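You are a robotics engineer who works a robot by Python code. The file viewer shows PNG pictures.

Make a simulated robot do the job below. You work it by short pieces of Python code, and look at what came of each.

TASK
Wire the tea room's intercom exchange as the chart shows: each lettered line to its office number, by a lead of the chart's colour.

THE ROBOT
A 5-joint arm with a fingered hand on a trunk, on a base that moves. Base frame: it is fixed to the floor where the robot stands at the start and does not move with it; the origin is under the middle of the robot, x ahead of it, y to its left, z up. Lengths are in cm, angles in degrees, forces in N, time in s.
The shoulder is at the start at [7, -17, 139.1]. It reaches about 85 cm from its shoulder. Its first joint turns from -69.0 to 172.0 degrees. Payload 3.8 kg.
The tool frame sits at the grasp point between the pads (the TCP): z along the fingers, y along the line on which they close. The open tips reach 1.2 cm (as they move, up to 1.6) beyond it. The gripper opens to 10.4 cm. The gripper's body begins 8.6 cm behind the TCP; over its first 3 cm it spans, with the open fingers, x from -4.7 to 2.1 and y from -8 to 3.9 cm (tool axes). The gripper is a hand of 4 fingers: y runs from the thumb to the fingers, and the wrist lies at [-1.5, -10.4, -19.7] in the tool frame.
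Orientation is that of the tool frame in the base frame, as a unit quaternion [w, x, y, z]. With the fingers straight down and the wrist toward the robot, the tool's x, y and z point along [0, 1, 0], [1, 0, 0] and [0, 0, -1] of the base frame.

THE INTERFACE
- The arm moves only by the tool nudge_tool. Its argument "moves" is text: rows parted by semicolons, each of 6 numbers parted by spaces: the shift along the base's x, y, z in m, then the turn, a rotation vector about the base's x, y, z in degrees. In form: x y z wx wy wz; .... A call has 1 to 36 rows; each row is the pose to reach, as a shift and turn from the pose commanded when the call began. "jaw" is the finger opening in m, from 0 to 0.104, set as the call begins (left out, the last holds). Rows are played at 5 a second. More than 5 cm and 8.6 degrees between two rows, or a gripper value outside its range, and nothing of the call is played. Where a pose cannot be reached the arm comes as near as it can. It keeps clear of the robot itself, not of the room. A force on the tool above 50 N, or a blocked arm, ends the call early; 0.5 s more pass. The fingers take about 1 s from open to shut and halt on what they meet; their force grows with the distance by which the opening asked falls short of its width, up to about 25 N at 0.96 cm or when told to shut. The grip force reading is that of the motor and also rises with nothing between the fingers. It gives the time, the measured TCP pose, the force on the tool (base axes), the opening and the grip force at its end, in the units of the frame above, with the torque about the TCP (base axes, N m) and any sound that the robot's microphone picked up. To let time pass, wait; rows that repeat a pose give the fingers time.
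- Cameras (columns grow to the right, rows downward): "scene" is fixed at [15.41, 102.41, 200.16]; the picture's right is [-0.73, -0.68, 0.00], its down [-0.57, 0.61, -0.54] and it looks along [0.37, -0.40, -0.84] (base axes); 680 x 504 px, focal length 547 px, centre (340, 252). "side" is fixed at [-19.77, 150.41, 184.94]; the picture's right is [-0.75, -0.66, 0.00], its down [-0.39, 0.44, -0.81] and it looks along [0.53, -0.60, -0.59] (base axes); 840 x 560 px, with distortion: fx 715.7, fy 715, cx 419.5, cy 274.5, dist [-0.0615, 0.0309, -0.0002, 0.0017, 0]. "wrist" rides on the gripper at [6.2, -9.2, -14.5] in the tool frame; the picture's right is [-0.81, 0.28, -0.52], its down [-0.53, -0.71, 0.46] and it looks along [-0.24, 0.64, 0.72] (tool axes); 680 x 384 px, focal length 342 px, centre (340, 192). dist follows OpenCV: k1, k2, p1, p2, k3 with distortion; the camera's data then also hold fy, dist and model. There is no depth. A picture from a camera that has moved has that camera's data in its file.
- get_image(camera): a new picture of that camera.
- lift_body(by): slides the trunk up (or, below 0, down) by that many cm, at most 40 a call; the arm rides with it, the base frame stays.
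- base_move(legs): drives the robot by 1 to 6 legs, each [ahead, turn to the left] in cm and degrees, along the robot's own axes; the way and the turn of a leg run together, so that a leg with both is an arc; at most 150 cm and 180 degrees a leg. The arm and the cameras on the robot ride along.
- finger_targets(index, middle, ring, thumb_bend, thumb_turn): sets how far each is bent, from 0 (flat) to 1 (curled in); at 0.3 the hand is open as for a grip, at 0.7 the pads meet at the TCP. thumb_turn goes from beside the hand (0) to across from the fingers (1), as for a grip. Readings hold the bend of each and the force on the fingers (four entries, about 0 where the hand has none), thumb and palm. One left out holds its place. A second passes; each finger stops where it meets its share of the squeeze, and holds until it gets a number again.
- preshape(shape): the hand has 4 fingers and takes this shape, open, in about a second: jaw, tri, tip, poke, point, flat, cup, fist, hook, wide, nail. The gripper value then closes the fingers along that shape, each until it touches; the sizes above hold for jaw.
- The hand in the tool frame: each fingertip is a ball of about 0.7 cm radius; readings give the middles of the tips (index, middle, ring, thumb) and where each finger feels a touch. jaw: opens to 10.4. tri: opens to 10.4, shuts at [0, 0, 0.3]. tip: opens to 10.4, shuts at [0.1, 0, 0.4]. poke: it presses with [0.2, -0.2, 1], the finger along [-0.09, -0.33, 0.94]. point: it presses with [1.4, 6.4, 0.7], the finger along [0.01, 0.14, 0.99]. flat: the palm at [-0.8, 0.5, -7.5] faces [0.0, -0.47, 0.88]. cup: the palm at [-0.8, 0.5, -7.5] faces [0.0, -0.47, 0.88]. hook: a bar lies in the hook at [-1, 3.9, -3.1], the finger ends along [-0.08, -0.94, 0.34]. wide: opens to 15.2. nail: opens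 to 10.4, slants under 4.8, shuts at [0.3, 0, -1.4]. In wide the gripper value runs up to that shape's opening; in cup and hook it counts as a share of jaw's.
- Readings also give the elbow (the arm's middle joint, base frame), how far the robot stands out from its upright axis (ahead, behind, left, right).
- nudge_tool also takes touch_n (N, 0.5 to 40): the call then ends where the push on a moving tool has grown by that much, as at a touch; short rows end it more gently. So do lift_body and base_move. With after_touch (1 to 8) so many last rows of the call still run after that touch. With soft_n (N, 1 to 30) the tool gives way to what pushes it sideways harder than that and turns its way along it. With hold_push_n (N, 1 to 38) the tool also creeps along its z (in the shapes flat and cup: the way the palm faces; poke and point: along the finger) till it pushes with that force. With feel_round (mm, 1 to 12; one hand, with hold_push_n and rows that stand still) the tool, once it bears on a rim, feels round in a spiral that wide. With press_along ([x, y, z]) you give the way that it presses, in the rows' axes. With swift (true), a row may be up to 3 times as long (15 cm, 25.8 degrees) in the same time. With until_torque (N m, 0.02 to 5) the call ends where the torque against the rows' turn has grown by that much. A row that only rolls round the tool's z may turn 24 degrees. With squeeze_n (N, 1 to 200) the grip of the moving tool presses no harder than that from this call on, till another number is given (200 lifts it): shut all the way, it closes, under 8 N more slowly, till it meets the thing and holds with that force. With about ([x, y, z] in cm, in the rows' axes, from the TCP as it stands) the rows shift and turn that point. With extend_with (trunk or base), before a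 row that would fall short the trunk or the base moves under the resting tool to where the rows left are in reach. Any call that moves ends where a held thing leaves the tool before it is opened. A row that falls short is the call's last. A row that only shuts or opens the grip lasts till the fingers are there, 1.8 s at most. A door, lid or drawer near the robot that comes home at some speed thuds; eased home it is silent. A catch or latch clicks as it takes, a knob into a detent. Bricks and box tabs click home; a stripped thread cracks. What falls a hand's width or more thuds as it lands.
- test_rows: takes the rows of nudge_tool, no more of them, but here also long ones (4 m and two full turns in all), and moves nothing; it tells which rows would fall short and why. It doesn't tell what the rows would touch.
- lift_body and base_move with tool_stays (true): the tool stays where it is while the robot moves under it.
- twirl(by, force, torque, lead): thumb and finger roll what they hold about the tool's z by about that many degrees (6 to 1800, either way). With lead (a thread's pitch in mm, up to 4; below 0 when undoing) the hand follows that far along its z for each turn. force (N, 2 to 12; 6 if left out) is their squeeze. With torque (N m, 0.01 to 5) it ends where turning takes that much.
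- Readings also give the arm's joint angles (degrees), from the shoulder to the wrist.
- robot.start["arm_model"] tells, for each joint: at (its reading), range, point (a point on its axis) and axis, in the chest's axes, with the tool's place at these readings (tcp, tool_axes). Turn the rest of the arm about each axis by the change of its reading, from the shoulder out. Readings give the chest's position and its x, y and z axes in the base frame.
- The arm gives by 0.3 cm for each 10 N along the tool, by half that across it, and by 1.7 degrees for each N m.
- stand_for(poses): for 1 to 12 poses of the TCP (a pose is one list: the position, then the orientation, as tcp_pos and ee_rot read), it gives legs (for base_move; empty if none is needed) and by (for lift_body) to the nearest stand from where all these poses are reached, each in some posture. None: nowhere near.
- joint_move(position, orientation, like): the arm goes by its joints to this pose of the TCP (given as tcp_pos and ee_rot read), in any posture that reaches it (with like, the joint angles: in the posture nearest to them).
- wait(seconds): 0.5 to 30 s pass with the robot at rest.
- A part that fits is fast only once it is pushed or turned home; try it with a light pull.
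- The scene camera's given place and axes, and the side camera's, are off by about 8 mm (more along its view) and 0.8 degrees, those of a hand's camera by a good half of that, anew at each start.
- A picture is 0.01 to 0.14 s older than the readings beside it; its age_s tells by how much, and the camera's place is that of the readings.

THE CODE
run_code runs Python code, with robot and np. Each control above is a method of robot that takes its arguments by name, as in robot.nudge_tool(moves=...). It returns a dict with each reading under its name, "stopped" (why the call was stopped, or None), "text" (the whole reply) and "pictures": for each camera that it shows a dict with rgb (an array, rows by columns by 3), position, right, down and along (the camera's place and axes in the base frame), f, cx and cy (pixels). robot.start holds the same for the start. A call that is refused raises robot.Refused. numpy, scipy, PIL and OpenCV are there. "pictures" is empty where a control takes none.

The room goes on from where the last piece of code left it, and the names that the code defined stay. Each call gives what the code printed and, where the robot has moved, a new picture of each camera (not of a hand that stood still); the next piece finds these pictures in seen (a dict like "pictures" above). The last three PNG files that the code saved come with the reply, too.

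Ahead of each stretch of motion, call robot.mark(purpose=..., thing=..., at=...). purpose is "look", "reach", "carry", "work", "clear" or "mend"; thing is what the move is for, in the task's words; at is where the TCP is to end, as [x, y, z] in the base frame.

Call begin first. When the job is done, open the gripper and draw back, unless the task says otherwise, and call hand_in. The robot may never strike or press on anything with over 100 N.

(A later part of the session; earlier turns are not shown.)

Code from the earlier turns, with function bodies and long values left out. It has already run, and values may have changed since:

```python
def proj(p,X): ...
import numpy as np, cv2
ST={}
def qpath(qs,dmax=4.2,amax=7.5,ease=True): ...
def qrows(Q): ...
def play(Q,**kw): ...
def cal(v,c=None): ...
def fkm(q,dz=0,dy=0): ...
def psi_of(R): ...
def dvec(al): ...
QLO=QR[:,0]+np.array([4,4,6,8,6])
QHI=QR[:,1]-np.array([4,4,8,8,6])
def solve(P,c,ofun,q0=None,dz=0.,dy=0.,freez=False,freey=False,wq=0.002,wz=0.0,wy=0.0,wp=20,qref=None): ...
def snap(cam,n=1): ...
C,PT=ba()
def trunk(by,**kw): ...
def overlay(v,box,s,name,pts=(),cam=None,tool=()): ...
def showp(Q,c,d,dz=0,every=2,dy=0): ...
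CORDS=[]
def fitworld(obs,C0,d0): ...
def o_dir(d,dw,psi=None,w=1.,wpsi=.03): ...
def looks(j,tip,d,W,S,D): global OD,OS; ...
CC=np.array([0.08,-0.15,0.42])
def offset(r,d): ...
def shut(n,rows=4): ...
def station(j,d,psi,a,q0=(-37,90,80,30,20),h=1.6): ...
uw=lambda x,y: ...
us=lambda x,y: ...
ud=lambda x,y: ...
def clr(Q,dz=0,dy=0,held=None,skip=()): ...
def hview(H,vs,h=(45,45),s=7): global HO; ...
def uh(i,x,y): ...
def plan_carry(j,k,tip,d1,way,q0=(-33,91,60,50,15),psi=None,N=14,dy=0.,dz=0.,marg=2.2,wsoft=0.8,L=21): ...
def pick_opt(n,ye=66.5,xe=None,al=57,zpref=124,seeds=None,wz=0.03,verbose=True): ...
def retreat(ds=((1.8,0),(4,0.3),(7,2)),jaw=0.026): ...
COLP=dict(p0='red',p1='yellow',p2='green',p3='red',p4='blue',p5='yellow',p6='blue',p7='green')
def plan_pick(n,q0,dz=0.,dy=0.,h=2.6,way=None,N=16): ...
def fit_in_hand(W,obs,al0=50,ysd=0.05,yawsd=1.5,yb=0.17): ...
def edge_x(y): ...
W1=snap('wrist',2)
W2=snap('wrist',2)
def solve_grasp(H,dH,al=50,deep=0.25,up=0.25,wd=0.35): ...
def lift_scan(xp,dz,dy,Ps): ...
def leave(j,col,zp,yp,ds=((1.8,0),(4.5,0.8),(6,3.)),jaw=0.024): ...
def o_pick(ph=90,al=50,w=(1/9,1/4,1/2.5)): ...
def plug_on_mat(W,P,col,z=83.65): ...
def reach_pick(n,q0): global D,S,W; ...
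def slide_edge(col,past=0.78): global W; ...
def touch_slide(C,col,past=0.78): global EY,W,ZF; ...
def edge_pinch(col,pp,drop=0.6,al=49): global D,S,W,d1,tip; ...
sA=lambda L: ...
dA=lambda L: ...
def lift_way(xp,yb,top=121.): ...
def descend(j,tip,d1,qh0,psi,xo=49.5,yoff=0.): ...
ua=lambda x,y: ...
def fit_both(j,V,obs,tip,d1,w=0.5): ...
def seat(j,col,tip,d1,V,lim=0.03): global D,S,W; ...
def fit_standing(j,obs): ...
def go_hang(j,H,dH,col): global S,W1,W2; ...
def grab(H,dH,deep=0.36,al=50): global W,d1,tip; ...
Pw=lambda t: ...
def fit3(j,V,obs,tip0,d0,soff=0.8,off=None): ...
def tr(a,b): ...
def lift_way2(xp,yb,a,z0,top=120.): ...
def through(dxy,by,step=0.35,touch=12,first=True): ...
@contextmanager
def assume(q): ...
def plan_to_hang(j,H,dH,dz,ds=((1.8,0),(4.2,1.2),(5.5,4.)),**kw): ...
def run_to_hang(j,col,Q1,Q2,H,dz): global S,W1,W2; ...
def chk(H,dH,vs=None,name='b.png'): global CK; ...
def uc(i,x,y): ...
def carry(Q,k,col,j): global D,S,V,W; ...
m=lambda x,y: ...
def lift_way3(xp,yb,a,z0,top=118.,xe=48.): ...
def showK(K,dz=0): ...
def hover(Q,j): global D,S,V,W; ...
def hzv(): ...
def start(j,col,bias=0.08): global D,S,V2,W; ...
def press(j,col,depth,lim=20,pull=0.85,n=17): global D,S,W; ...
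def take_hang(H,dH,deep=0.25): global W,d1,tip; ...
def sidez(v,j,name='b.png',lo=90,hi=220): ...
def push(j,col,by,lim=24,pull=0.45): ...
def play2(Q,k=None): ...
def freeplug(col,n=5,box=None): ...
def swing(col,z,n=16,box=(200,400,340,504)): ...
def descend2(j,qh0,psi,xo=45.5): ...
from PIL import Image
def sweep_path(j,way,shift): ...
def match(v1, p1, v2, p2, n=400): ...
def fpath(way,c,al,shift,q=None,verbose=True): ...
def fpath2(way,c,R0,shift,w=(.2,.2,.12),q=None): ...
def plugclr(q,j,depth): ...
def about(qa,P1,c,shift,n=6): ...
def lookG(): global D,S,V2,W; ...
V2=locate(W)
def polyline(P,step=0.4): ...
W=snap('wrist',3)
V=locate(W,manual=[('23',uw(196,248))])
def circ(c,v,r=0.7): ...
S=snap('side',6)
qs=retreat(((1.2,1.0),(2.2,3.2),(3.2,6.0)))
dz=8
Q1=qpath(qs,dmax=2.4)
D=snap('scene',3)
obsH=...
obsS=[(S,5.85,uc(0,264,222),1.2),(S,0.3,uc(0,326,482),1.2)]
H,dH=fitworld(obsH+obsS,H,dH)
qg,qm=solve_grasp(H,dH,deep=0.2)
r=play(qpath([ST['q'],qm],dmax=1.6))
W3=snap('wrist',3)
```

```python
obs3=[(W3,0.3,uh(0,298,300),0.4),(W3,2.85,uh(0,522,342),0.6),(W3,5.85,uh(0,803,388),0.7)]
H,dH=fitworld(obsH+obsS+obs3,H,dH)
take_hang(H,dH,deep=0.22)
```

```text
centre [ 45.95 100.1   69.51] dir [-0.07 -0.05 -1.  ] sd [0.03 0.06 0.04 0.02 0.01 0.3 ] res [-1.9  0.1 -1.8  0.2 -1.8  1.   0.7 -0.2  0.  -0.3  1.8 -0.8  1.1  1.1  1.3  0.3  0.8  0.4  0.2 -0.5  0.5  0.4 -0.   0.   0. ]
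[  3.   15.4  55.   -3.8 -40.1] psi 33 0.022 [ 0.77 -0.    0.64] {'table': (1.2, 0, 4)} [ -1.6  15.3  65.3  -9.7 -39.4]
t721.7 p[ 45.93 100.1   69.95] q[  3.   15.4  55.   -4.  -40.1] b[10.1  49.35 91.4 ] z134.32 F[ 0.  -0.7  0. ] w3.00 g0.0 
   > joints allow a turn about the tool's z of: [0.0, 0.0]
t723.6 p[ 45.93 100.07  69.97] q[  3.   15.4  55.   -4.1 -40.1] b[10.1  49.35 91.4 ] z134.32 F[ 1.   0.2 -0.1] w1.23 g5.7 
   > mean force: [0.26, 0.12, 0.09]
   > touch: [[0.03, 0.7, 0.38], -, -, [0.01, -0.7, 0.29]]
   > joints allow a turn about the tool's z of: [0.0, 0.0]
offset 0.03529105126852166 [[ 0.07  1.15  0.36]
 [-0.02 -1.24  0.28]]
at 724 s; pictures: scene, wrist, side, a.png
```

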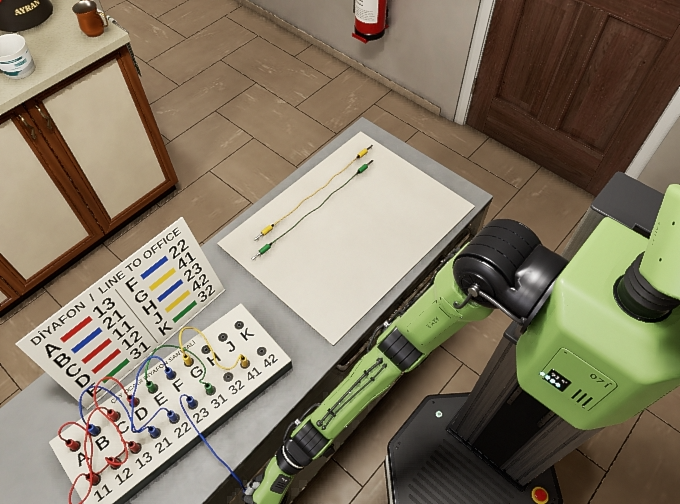

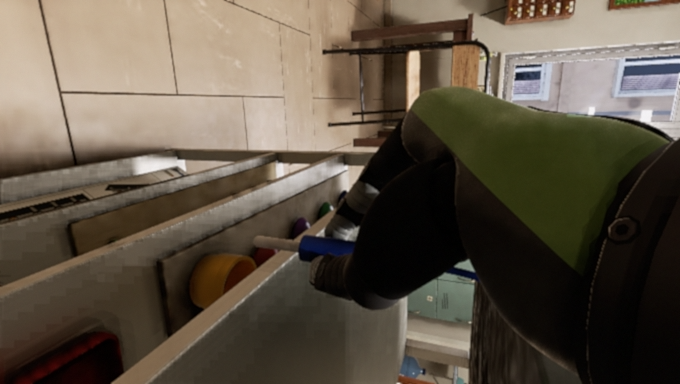

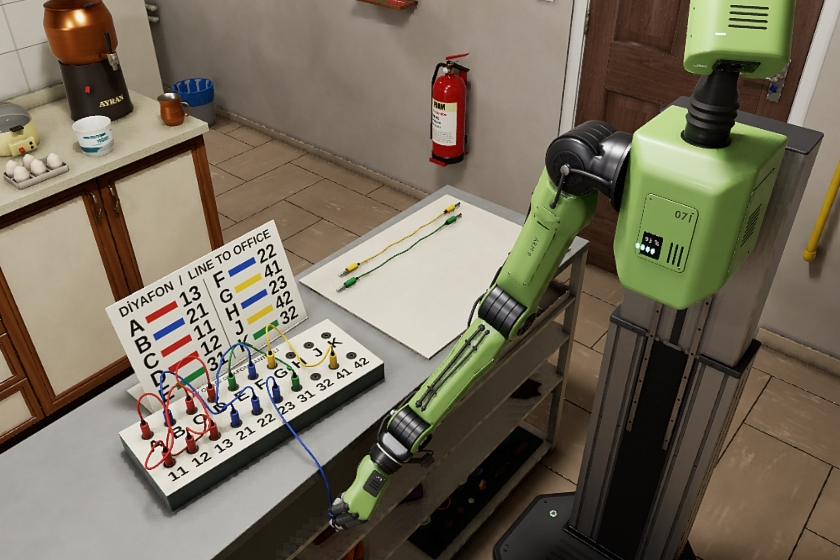

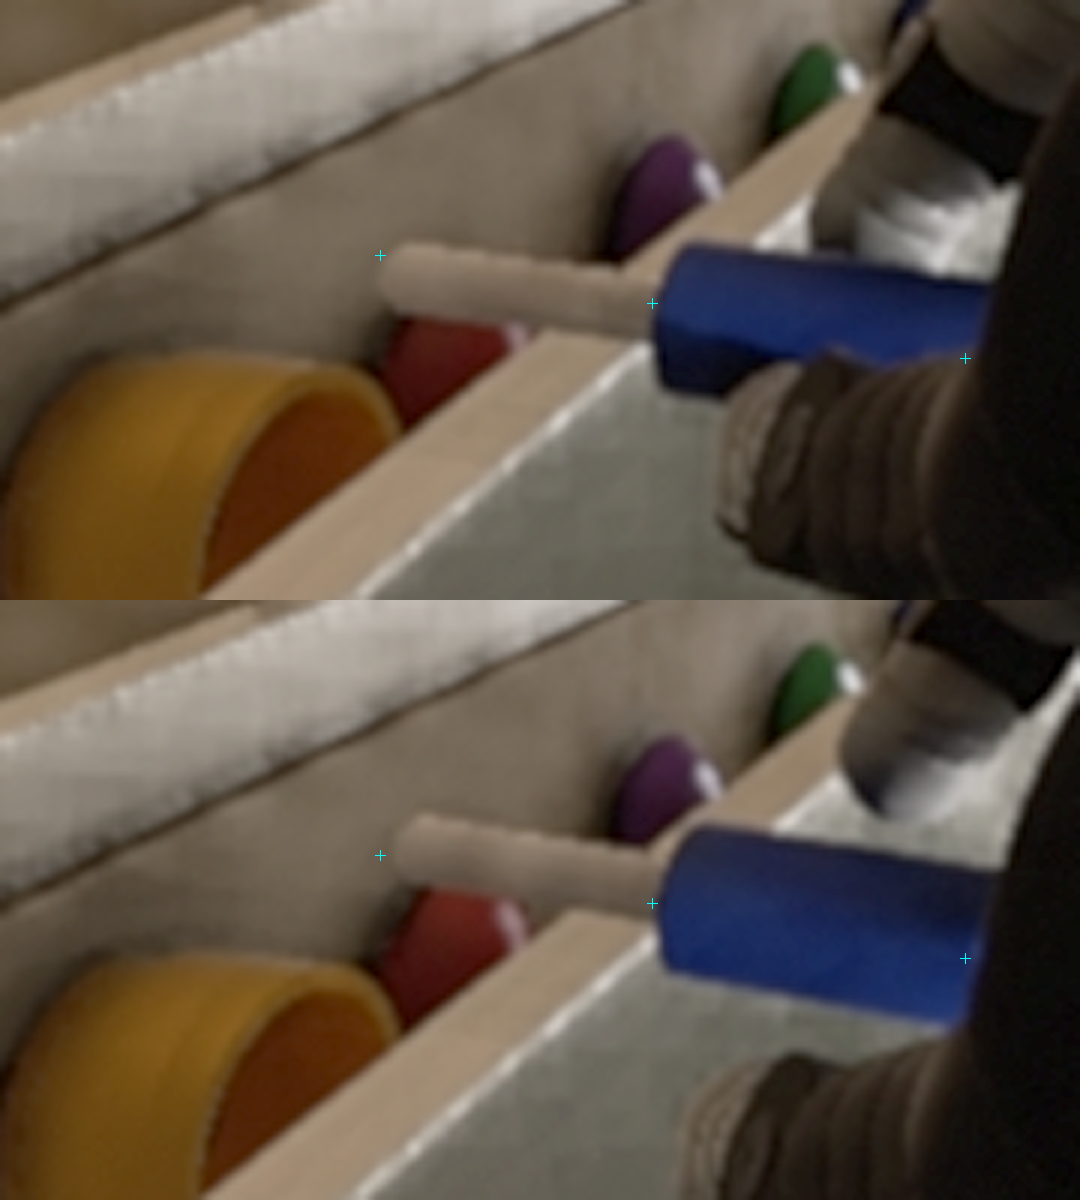

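```python
tip,d1=fit_in_hand(W,[(0.3,uw(412,278),0.5),(None,uw(610,306),0.4),(2.85,uw(673,318),0.8),(None,uw(950,357),1.2)],al0=50,yawsd=1.7)
Q,qh=plan_carry('23','H',tip,d1,[(44.3,99,79),(46,98,90),(52,96.5,100),(60,94,106),(68,90,106),(70.8,87,100)],q0=(-39,75,60,52,-3))
showp(Q,CC,d1,every=3)
print(robot.test_rows(moves=qrows(Q))['text'][:60])
```

```text
alpha 52.7 yaw -3.1 along 0.27 offset 0.28 y -0.02 ct [0.03 0.12 0.32] res [ 0.8 -0.3  0.3 -1.  -0.5  0.2 -0.3 -1.8]
hover [-36.1  71.6  56.9  55.1  -3.5] psi 72 0.0 {'soft': (1.3, 0, 19)} home {'panel': (1.8, 0, 4), 'soft': (-0.4, 0, 1)}
20 {'table': (2.4, 2, 4), 'panel': (2.3, 6, 18), 'soft': (1.3, 17, 19)}
[  0  16  59  -2 -39] pinch [ 45.9 100.   71.1] pin [-0.09 -0.06 -0.99] g [ 0.72 -0.06  0.69] psi 37
[-13  22  80  10 -28] pinch [44.3 98.9 80.9] pin [-0.2   0.23 -0.95] g [ 0.75 -0.35  0.56] psi 57
[-20  38  85  29 -14] pinch [46.9 97.8 90.5] pin [-0.32  0.36 -0.87] g [ 0.76 -0.51  0.41] psi 76
[-22  57  78  52   0] pinch [51.9 96.7 99.1] pin [-0.41  0.3  -0.86] g [ 0.79 -0.52  0.34] psi 94
[-23  72  64  73   8] pinch [ 59.6  94.2 104.9] pin [-0.38  0.18 -0.91] g [ 0.8  -0.43  0.41] psi 103
[-29  77  51  79   6] pinch [ 68.   89.7 103.9] pin [-0.22  0.09 -0.97] g [ 0.8  -0.28  0.53] psi 95
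[-35  73  55  60  -2] pinch [71.1 86.9 95. ] pin [-0.03  0.01 -1.  ] g [ 0.79 -0.09  0.6 ] psi 76
[-36  72  57  55  -4] pinch [71.2 86.7 93.5] pin [ 0. -0. -1.] g [ 0.79 -0.05  0.61] psi 72
every row is in reach
fingertips at the last pose, as now be
at 724 s; pictures: scene, wrist, side
```

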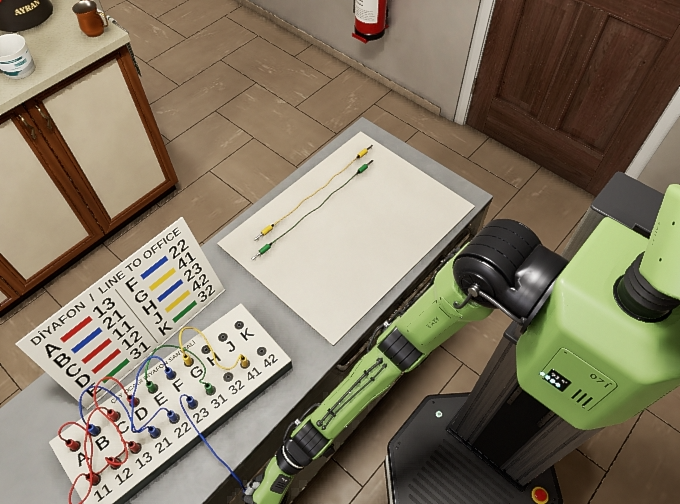

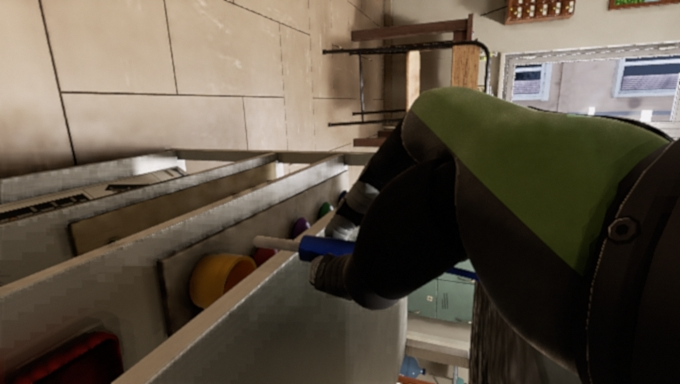

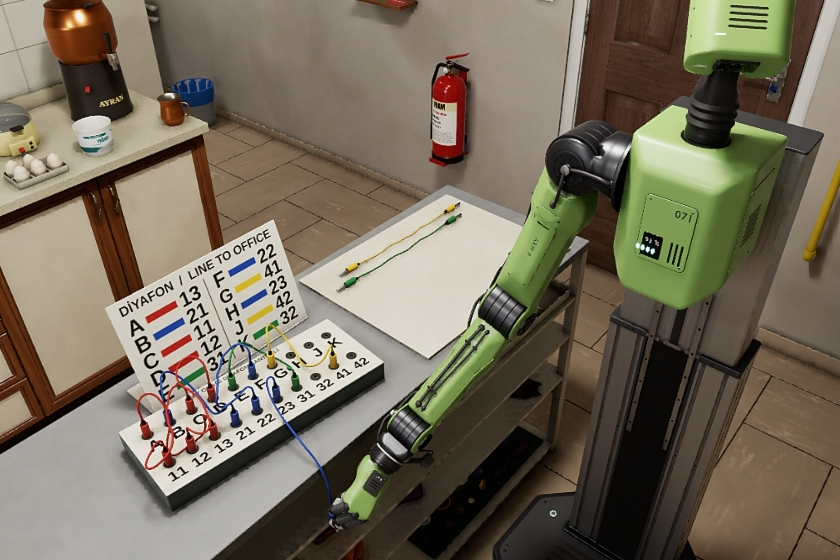

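```python
carry(Q,'H','blue','23')
```

```text
t728.2 p[70.91 86.42 93.89] q[-36.1  71.8  56.9  55.2  -3.5] b[10.1  49.35 91.4 ] z134.32 F[-0.6  0.7  0.5] w1.22 g5.2 
   > touch: [[-0.01, 0.66, 0.41], -, -, [0.02, -0.71, 0.34]]
   > joints allow a turn about the tool's z of: [0.0, 0.0]
offset 0.20091332016609756
J 0.76 [ 0.07 -0.14]; K 0.77 [ 0.07 -0.11]; 32 0.58 [ 0.11 -0.15]; 
shift [-0.05  0.06  0.06  0.   -0.01  0.02] res [ 0.2  0.1 -0.1 -0.  -0.1 -0.1]
at 728 s; pictures: scene, wrist, side, a.png
```

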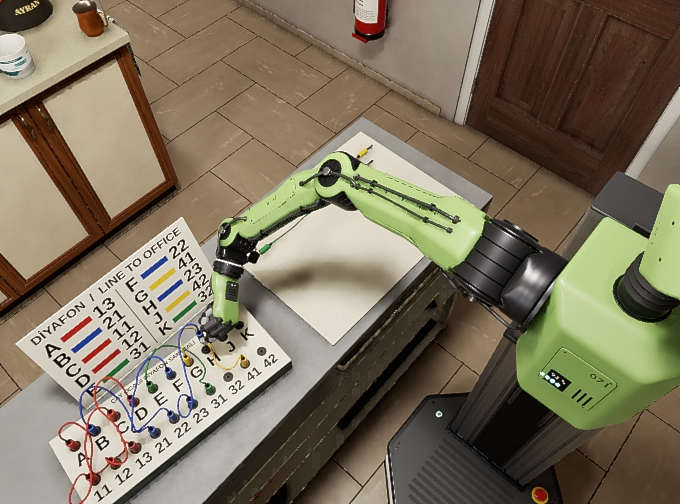

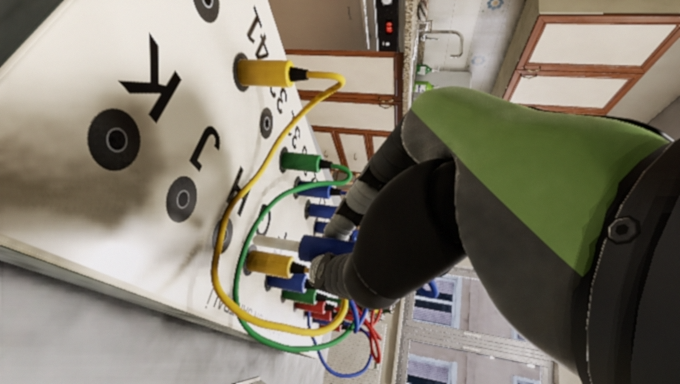

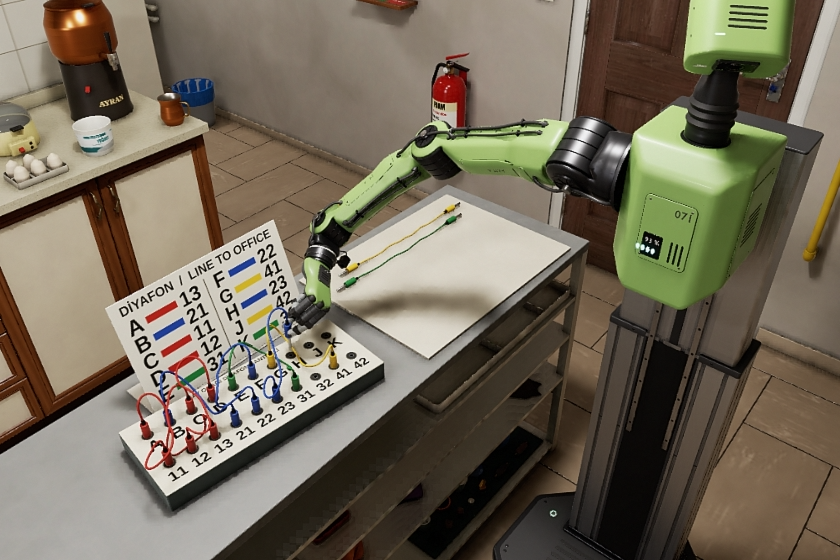

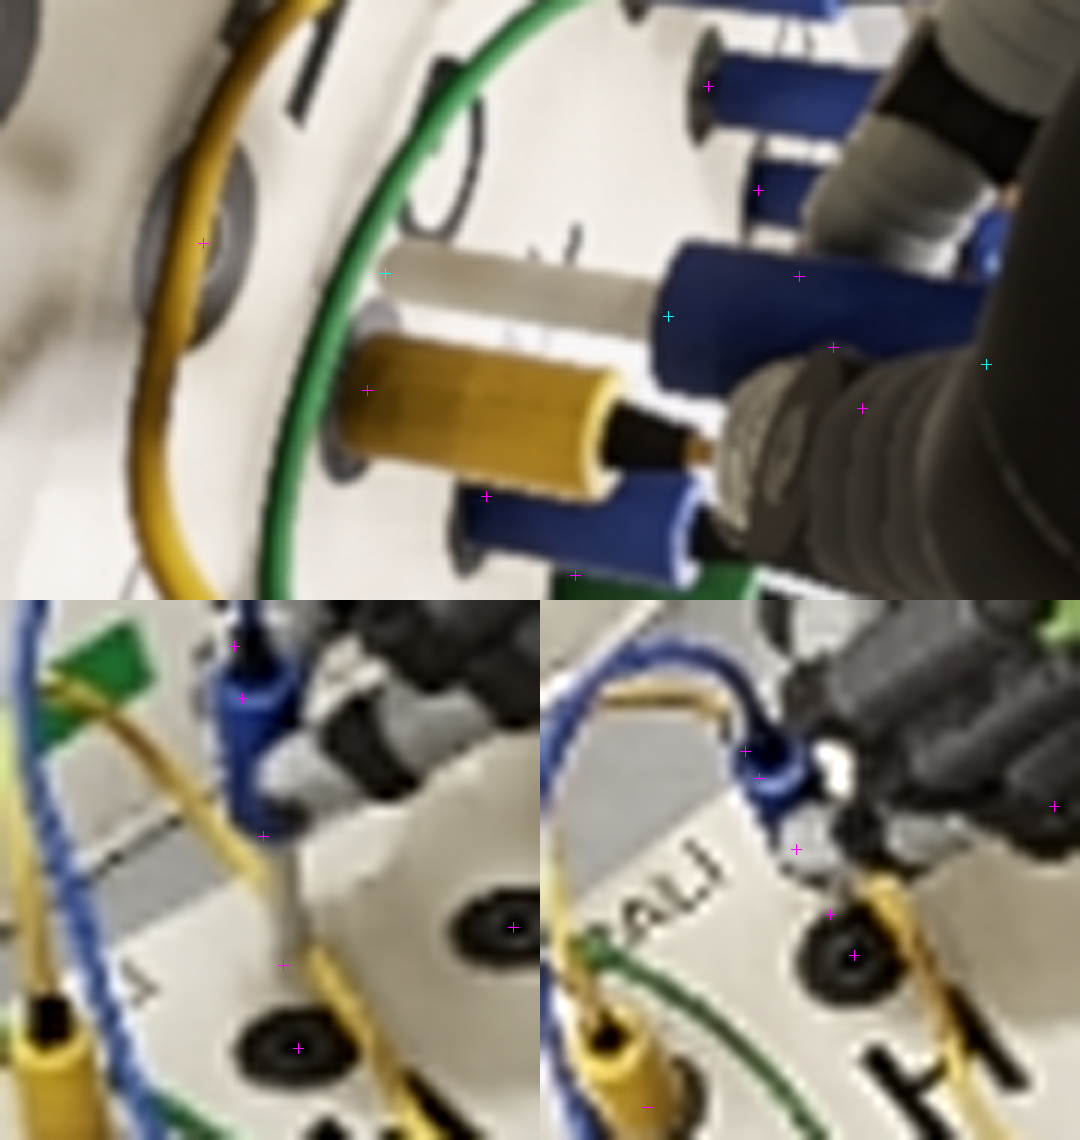

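```python
obs=[(V,0.3,uw(410,272),0.5),(V,None,uw(620,306),0.4),(V,2.85,uw(672,316),0.8),(V,None,uw(950,360),1.2),(S,0.3,us(292,935),1.0),(S,None,us(284,875),0.5),(S,5.85,us(253,675),0.5),(D,5.85,ud(772,762),0.7)]
t3,d3=fit3('H',V,obs,tip,d1)
t2,d2=fit_both('H',V,obs,tip,d1)
yv=[uw(*p) for p in [(270,35),(225,100),(198,180),(182,260),(168,340),(153,430)]]
ys=np.array([us(*p) for p in [(425,1135),(385,1070),(350,1015),(315,960),(265,895),(215,835),(160,770)]])
A1=match(cal(V),yv,cal(S),ys,300); print(np.round(A1,2),np.round(np.linalg.norm(A1[:,:2]-PT['H'][:2],axis=1),2))
```

```text
alpha 53.4 yaw -2.9 pinch s=4.48 perp 0.03 side off [-0.23 -0.04] res [ 0.2  0.1  0.2 -0.3 -0.3  0.   0.2 -0.5  0.2 -0.1  0.3 -0.2 -0.7  0.5  0.2  0.3 -0.3 -0. ]
world d [-0.01 -0.01 -1.  ] tip rel jack [ 0.06 -0.4   2.07]
tip [ 3.62 -0.3   3.01] d [ 0.8  -0.06  0.59] alpha 53.7 yaw -3.6 len 4.24 off [ 0.14 -0.12 -0.2 ] res [ 0.5  0.3 -0.3 -0.2 -0.6 -0.5  0.2 -0.  -0.  -0.3  1.6 -0.6  0.3 -2.   1.   0.   0.1 -0. ]
alpha 53.2 yaw -2.4 along 0.24 offset 0.18 y -0.02 ct [0.03 0.03 0.28] res [ 0.7 -0.2  0.2 -1.  -0.3  0.3 -0.3 -1.6]
[-0.   -0.02 -1.  ] [ 0.05 -0.31  2.04]
[-0.02 -0.   -1.  ] [-0.01 -0.12  1.96]
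[[ 68.93  86.63  87.35   0.02  40.  ]
 [ 69.75  86.32  87.28   0.02  62.  ]
 [ 70.64  86.06  87.44   0.03  92.  ]
 [ 71.44  85.86  87.65   0.03 120.  ]
 [ 72.21  85.69  87.87   0.03 148.  ]
 [ 73.    85.56  88.08   0.03 176.  ]] [2.11 1.43 0.99 1.2  1.75 2.44]
at 728 s; pictures: none, as the robot has not moved
```

```python
tip=(t3+t2)/2; d1=(d3+d2)/np.linalg.norm(d3+d2)
start('H','blue',bias=0.04)
```

```text
enter [-33.7  67.1  59.2  46.4  -4.7] 0.003 psi 66
t730.1 p[70.87 86.73 91.1 ] q[-33.7  67.   59.3  46.5  -4.6] b[10.1  49.35 91.4 ] z134.36 F[-0.5 -0.6 -0.3] w1.22 g5.2 
   > touch: [[-0.01, 0.71, 0.42], -, -, [0.04, -0.71, 0.28]]
   > joints allow a turn about the tool's z of: [0.0, 0.0]
tip rel. jack [-0.06 -0.02 -0.69] offset 0.14
{'panel': (1.7, 0, 4), 'soft': (-0.4, 0, 1)}
J 0.61 [-0.06 -0.39]; K 0.62 [ 0.04 -0.27]; 
shift [ 0.07  0.06  0.17 -0.06 -0.   -0.23] res [-0.1  1.8  0.2 -0.7]
at 730 s; pictures: scene, wrist, side, a.png
```

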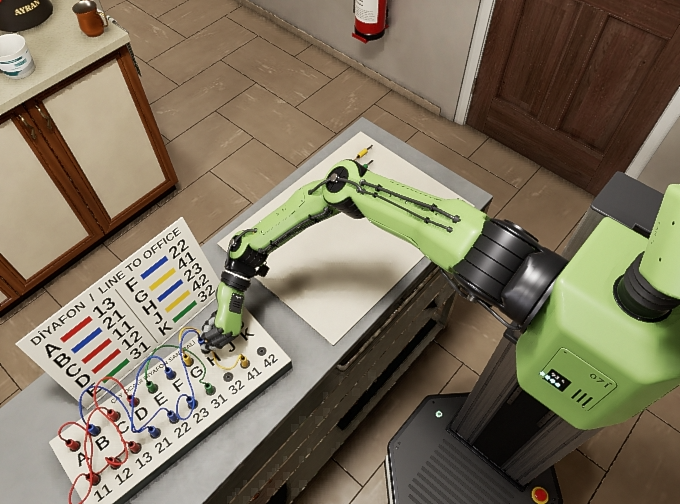

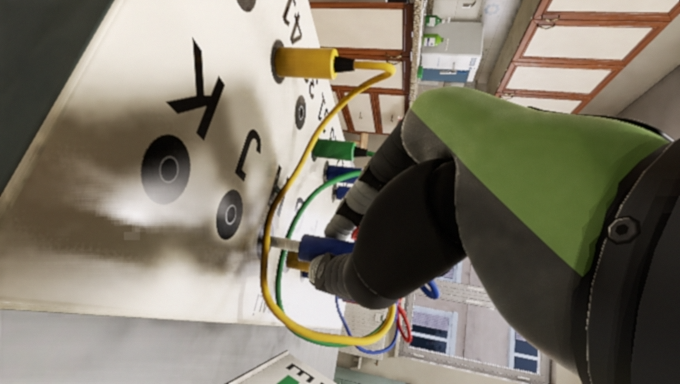

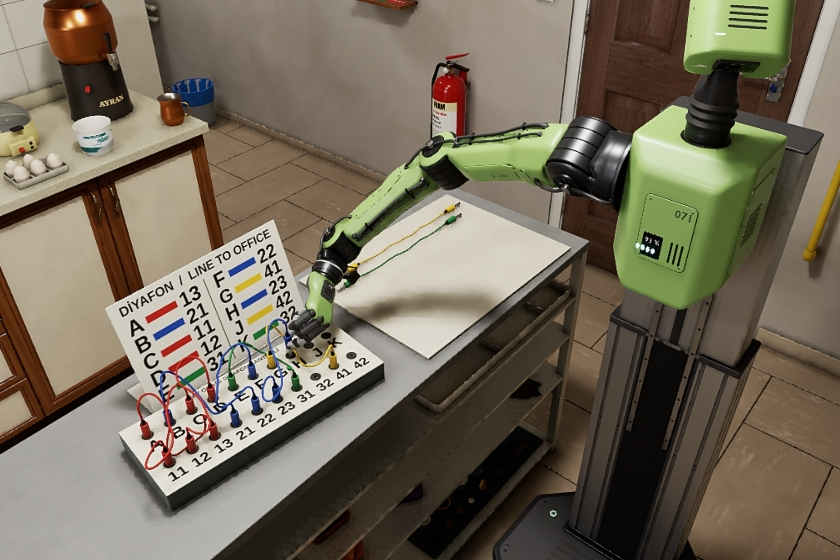

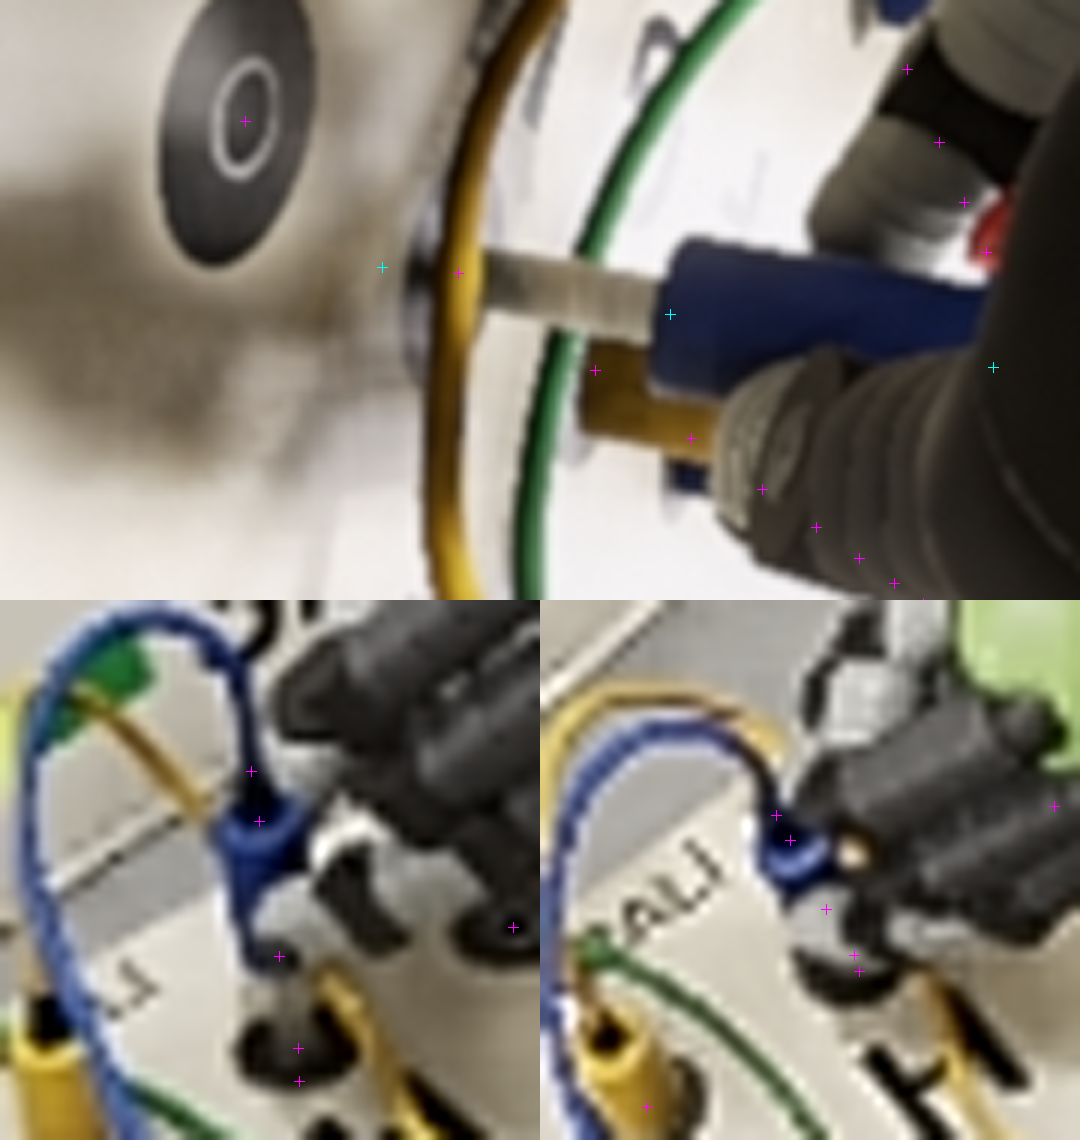

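```python
T,dT=fit_standing('H',[(V2,None,uw(500,283),0.5),(V2,None,uw(630,306),0.4),(V2,2.85,uw(672,316),0.8),(S,5.85,us(262,816),0.5)])
lean=np.degrees(np.arcsin(np.linalg.norm(dT[:2])))
if lean<2.6:
    r=trunk(-0.7,touch_n=6); print('offset',offset(r,d1))
    r=shut(17,3); o=offset(r,d1); gap=np.linalg.norm(ST['tips'][0]-ST['tips'][3]); print('offset',o,gap)
    if -0.35<o<0.22 and gap>2.2: ok=push('H','blue',2.15,lim=17,pull=0.4)
    W=snap('wrist',2);S=snap('side',4);D=snap('scene',4)
    looks('H',tip,d1,W,S,D)
```

```text
depth 0.73 lean deg [ 1.08 -0.57] [-0.1  0.1 -0.  -0.4 -0.2 -0.2  0.2  0. ]
t731.1 p[70.9  86.82 90.4 ] q[-33.6  66.9  59.3  46.4  -4.8] b[10.1  49.35 91.4 ] z133.75 F[-1.1  0.4  4.2] w1.22 g5.3 
   > touch: [[0.09, 0.75, 0.41], -, -, [-0.11, -0.74, 0.25]]
offset 0.08176102794361195
t732.0 p[70.94 86.77 90.22] q[-33.6  66.8  59.3  46.4  -4.8] b[10.1  49.35 91.4 ] z133.81 F[-0.8 -0.1  0.5] w1.02 g17.2 
   > mean force: [-0.62, -0.07, 2.75]
   > touch: [[0.05, 0.76, 0.39], -, -, [0.0, -0.65, 0.3]]
   > joints allow a turn about the tool's z of: [0.0, 0.0]
offset 0.08611198862793086 2.2432342722060934
t733.9 p[70.61 86.62 88.58] q[-33.6  67.2  59.1  46.9  -4.5] b[10.1  49.35 91.4 ] z131.34 F[-3.6 -3.8  8.8] w1.09 g17.1 
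   > touch: [[0.06, 0.7, 0.4], -, -, [-0.29, -0.75, 0.27]]
   > heard: snap
t734.9 p[70.8  86.84 88.77] q[-33.8  66.9  59.5  46.3  -4.6] b[10.1  49.36 91.4 ] z132.23 F[-2.9 -0.4 -7.5] w1.08 g16.7 
   > touch: [[0.07, 0.67, 0.35], -, -, [-0.13, -0.82, 0.32]]
pull 7.5 N
at 735 s; pictures: scene, wrist, side, a.png
```

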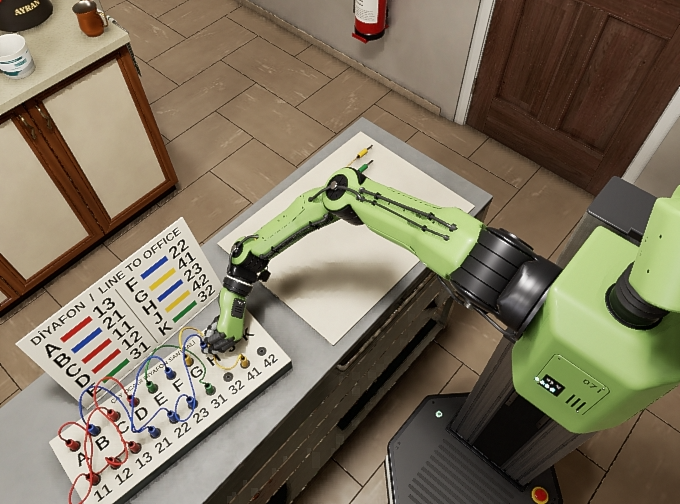

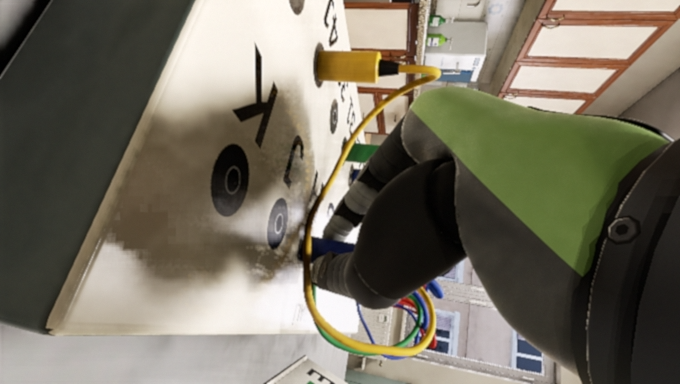

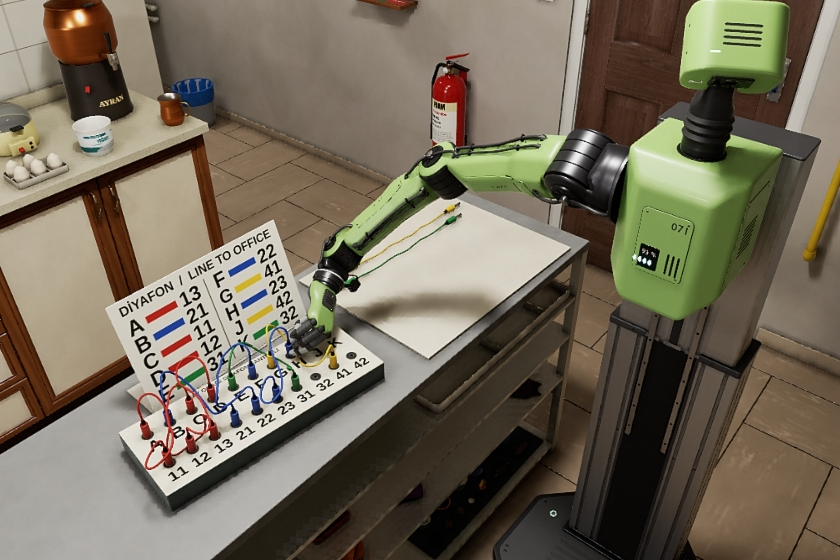

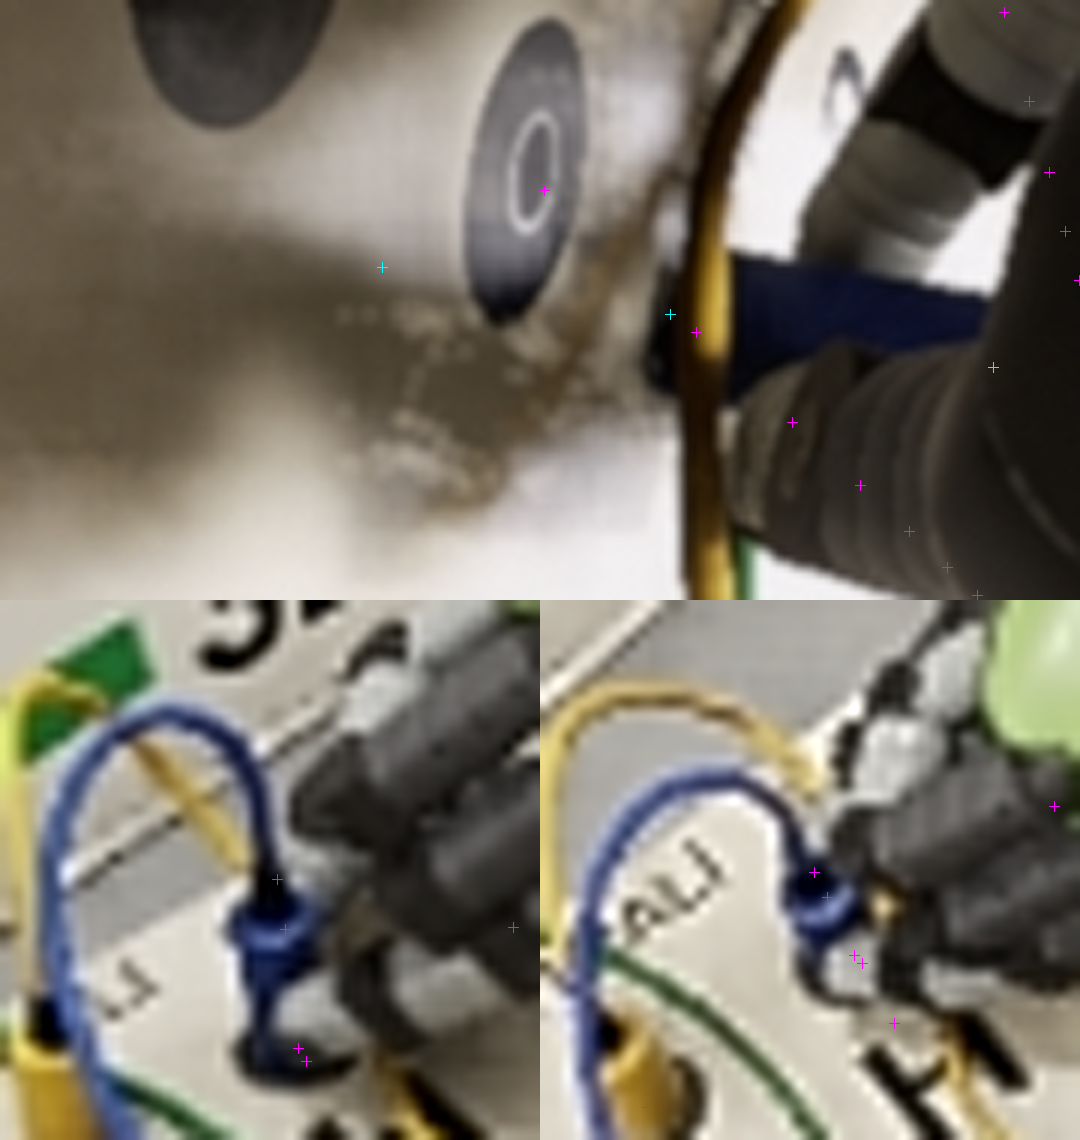

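```python
cb=polyline([(63.5,96.8,91.2),(63.8,97.3,93),(64.5,98.3,92),(65.5,98,89.5),(67,96,88.5),(69,93.5,89.5),(71,91.5,92),(71.8,90,94.5),(71.8,88.5,95.3),(71.3,87.3,94),(71,87,91.2)])
CORDS.append(cb)
for zpref in (146,135):
    XP=pick_opt('p1',al=50,zpref=zpref,wz=0.3)
print(QLO,QHI)
```

```text
p1 c3.92 yb 41.1 z 138.3 [-22  52  14  24 133] [88. 57. -1.] [ -6  50  16  11 128] [83. 51.  0.]
p1 c0.53 yb 39.0 z 135.2 [-23  55  14  33 133] [95. 53. -1.] [-15  54  29   9 134] [88. 50.  0.]
[ -64.  -19.   14. -107. -166.] [166. 143. 136. 107. 166.]
at 735 s; pictures: none, as the robot has not moved
```

```python
for n in ('p2','p1'):
    for zpref in (132,126,120):
        XP=pick_opt(n,al=50,zpref=zpref,wz=0.5)
for a in (40,43,45,47):
    qh0,zh,_,c=station('32',dvec(50),80,a); print(a,np.round(qh0),round(zh+4.8,1),round(c,2))
```

```text
p2 c0.79 yb 29.9 z 132.3 [-40  67  64 -16 155] [88. 57. -1.] [-17  57  52 -12 137] [88. 49.  1.]
p2 c2.46 yb 26.9 z 128.5 [-48  77  70 -19 166] [89. 57. -0.] [-19  61  59 -18 142] [88. 46.  2.]
p2 c2.58 yb 11.5 z 126.6 [  0  55  53 -22 132] [83. 41.  2.] [ 39  45  17 -21  97] [80. 50.  1.]
p2 c3.58 yb 7.3 z 120.7 [  5  56  59 -34 132] [78. 38.  2.] [ 49  45  16 -27  90] [81. 50.  1.]
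p1 c0.85 yb 37.2 z 132.7 [-24  57  14  38 134] [100.  51.  -1.] [-21  58  39   4 139] [89. 50.  0.]
p1 c2.41 yb 33.8 z 127.3 [-26  62  15  47 137] [108.  46.  -1.] [-32  68  52  -3 152] [91. 50.  0.]
p1 c3.78 yb 16.3 z 126.5 [-19  64  50  -6 147] [88. 43.  1.] [ 36  48  15 -20 102] [75. 49.  2.]
p1 c4.44 yb 11.8 z 120.4 [-21  70  56 -10 154] [89. 38.  2.] [ 47  49  14 -27  93] [75. 50.  1.]
40 [-42.  77.  75.  44.  -6.] 134.8 0.0
43 [-40.  81.  76.  42.  -2.] 132.1 0.0
45 [-39.  84.  77.  41.   1.] 130.1 0.0
47 [-37.  87.  77.  41.   4.] 127.8 0.0
at 735 s; pictures: none, as the robot has not moved
```

```python
XP=pick_opt('p2',al=50,zpref=ST['cp'][2],wz=1.0)
yp=ST['b'][1]+XP[0]; zp=ST['cp'][2]+XP[1]; print(yp,zp)
ds=((1.8,0.3),(4.0,1.8),(5.5,5.))
qs=retreat(ds)
for q in qs:
    p,R=fkm(q); print(np.round(q),np.round(p+R@CC,1),'psi %.0f'%psi_of(R),clr([q]))
print([clr([qs[-1]],max(zp-ST['cp'][2],0),f*(yp-ST['b'][1])) for f in np.linspace(0,1,6)])
```

```text
p2 c0.78 yb 29.9 z 132.3 [-41  67  64 -16 155] [88. 57. -1.] [-17  57  52 -12 137] [88. 49.  1.]
p2 c1.63 yb 17.3 z 132.4 [ -6  53  46 -12 130] [86. 45.  1.] [ 27  45  18 -13 105] [81. 49.  1.]
29.881814528809706 132.31647019562342
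[-34.  67.  60.  46.  -5.] [71.  87.  88.4] psi 65 {'panel': (1.6, 0, 4), 'H': (0.2, 0, 1), 'soft': (-0.3, 0, 1)}
[-37.  70.  58.  54.  -5.] [70.5 85.7 89.8] psi 72 {'panel': (2.9, 0, 4), 'H': (0.6, 0, 1), 'soft': (0.8, 0, 1)}
[-40.  74.  54.  67.  -7.] [69.7 84.1 92.6] psi 83 {'soft': (2.3, 0, 1)}
[-42.  79.  50.  80.  -8.] [69.2 83.  96.7] psi 94 {}
[{}, {}, {}, {}, {}, {}]
at 735 s; pictures: none, as the robot has not moved
```

```python
leave('H','blue',zp,yp,ds=ds)
S=snap('side',8);D=snap('scene',8)
a=overlay(S,(235,305,375,415),6,None,pts=[PT[n] for n in ('K','J','32','42')]); b=overlay(D,(150,300,290,410),6,None,pts=[PT[n] for n in ('K','J','32','42')])
Image.fromarray(np.hstack([a,b])).save('b.png')
def reach_pick2(n,q0):
    global W,S,D
    Q,q1,qp=plan_pick(n,q0);c=clr(Q)
    assert c.get('chart',(9,))[0]>2.5 and c.get('panel',(9,))[0]>2.5
    t_=robot.test_rows(moves=qrows(Q))['text']; print(t_[:80])
    robot.mark(purpose='reach',thing=COLP[n]+' lead',at=[float(v) for v in fkm(q1)[0]])
    if 'every row' in t_: r=play(Q,jaw=0.023)
    else:
        k=len(Q)//2; r=play(Q[:k],jaw=0.023); t_=robot.test_rows(moves=qrows(Q[k:]))['text']; assert 'every row' in t_,t_; r=play(Q[k:])
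    W=snap('wrist',3);C=plug_on_mat(W,PT[n],COLP[n])
    overlay(W,(190,170,400,330),5,'a.png',pts=np.array([C,C+[0,1.5,0],C+[0,4.35,0]]))
    return C
C=reach_pick2('p2',XP[2:7])
```

```text
{'panel': (3.6, 0, 4), 'H': (0.8, 0, 1), 'soft': (1.4, 0, 1)} []
t738.1 p[69.05 82.69 97.2 ] q[-42.   78.5  49.4  80.4  -8. ] b[10.1  49.35 91.4 ] z132.13 F[-0.3  0.2  0.3] w2.47 g0.1 
   > joints allow a turn about the tool's z of: [10.0, 0.0]
t740.4 p[69.77 62.72 97.12] q[-41.9  78.5  49.6  80.3  -8. ] b[11.24 30.18 90.9 ] z132.34 F[ 0.2 -0.5  0.3] w2.47 g0.0 
grasp [-40.  67.  68. -23. 160.] [81.83 55.22 -1.47] 1.44 pre [-50.  75.  76. -34. 166.] [81.95 60.61  4.84] 5.88 {'table': (2.0, 0, 9), 'mat': (1.6, 0, 9)}
26 {}
every row is in reach
fingertips at the last pose, as now bent (base frame): [[8
t745.9 p[83.14 57.48 86.63] q[-50.4  75.   76.4 -34.2 166.4] b[11.24 30.17 90.9 ] z132.24 F[ 0.3  0.  -0.5] w2.34 g0.1 
   > joints allow a turn about the tool's z of: [0.0, 0.0]
plug [83.23 58.78 83.65] width 1.64 rel. PT [ 0.19  0.21 -0.19]
at 746 s; pictures: scene, wrist, side, b.png, a.png
```

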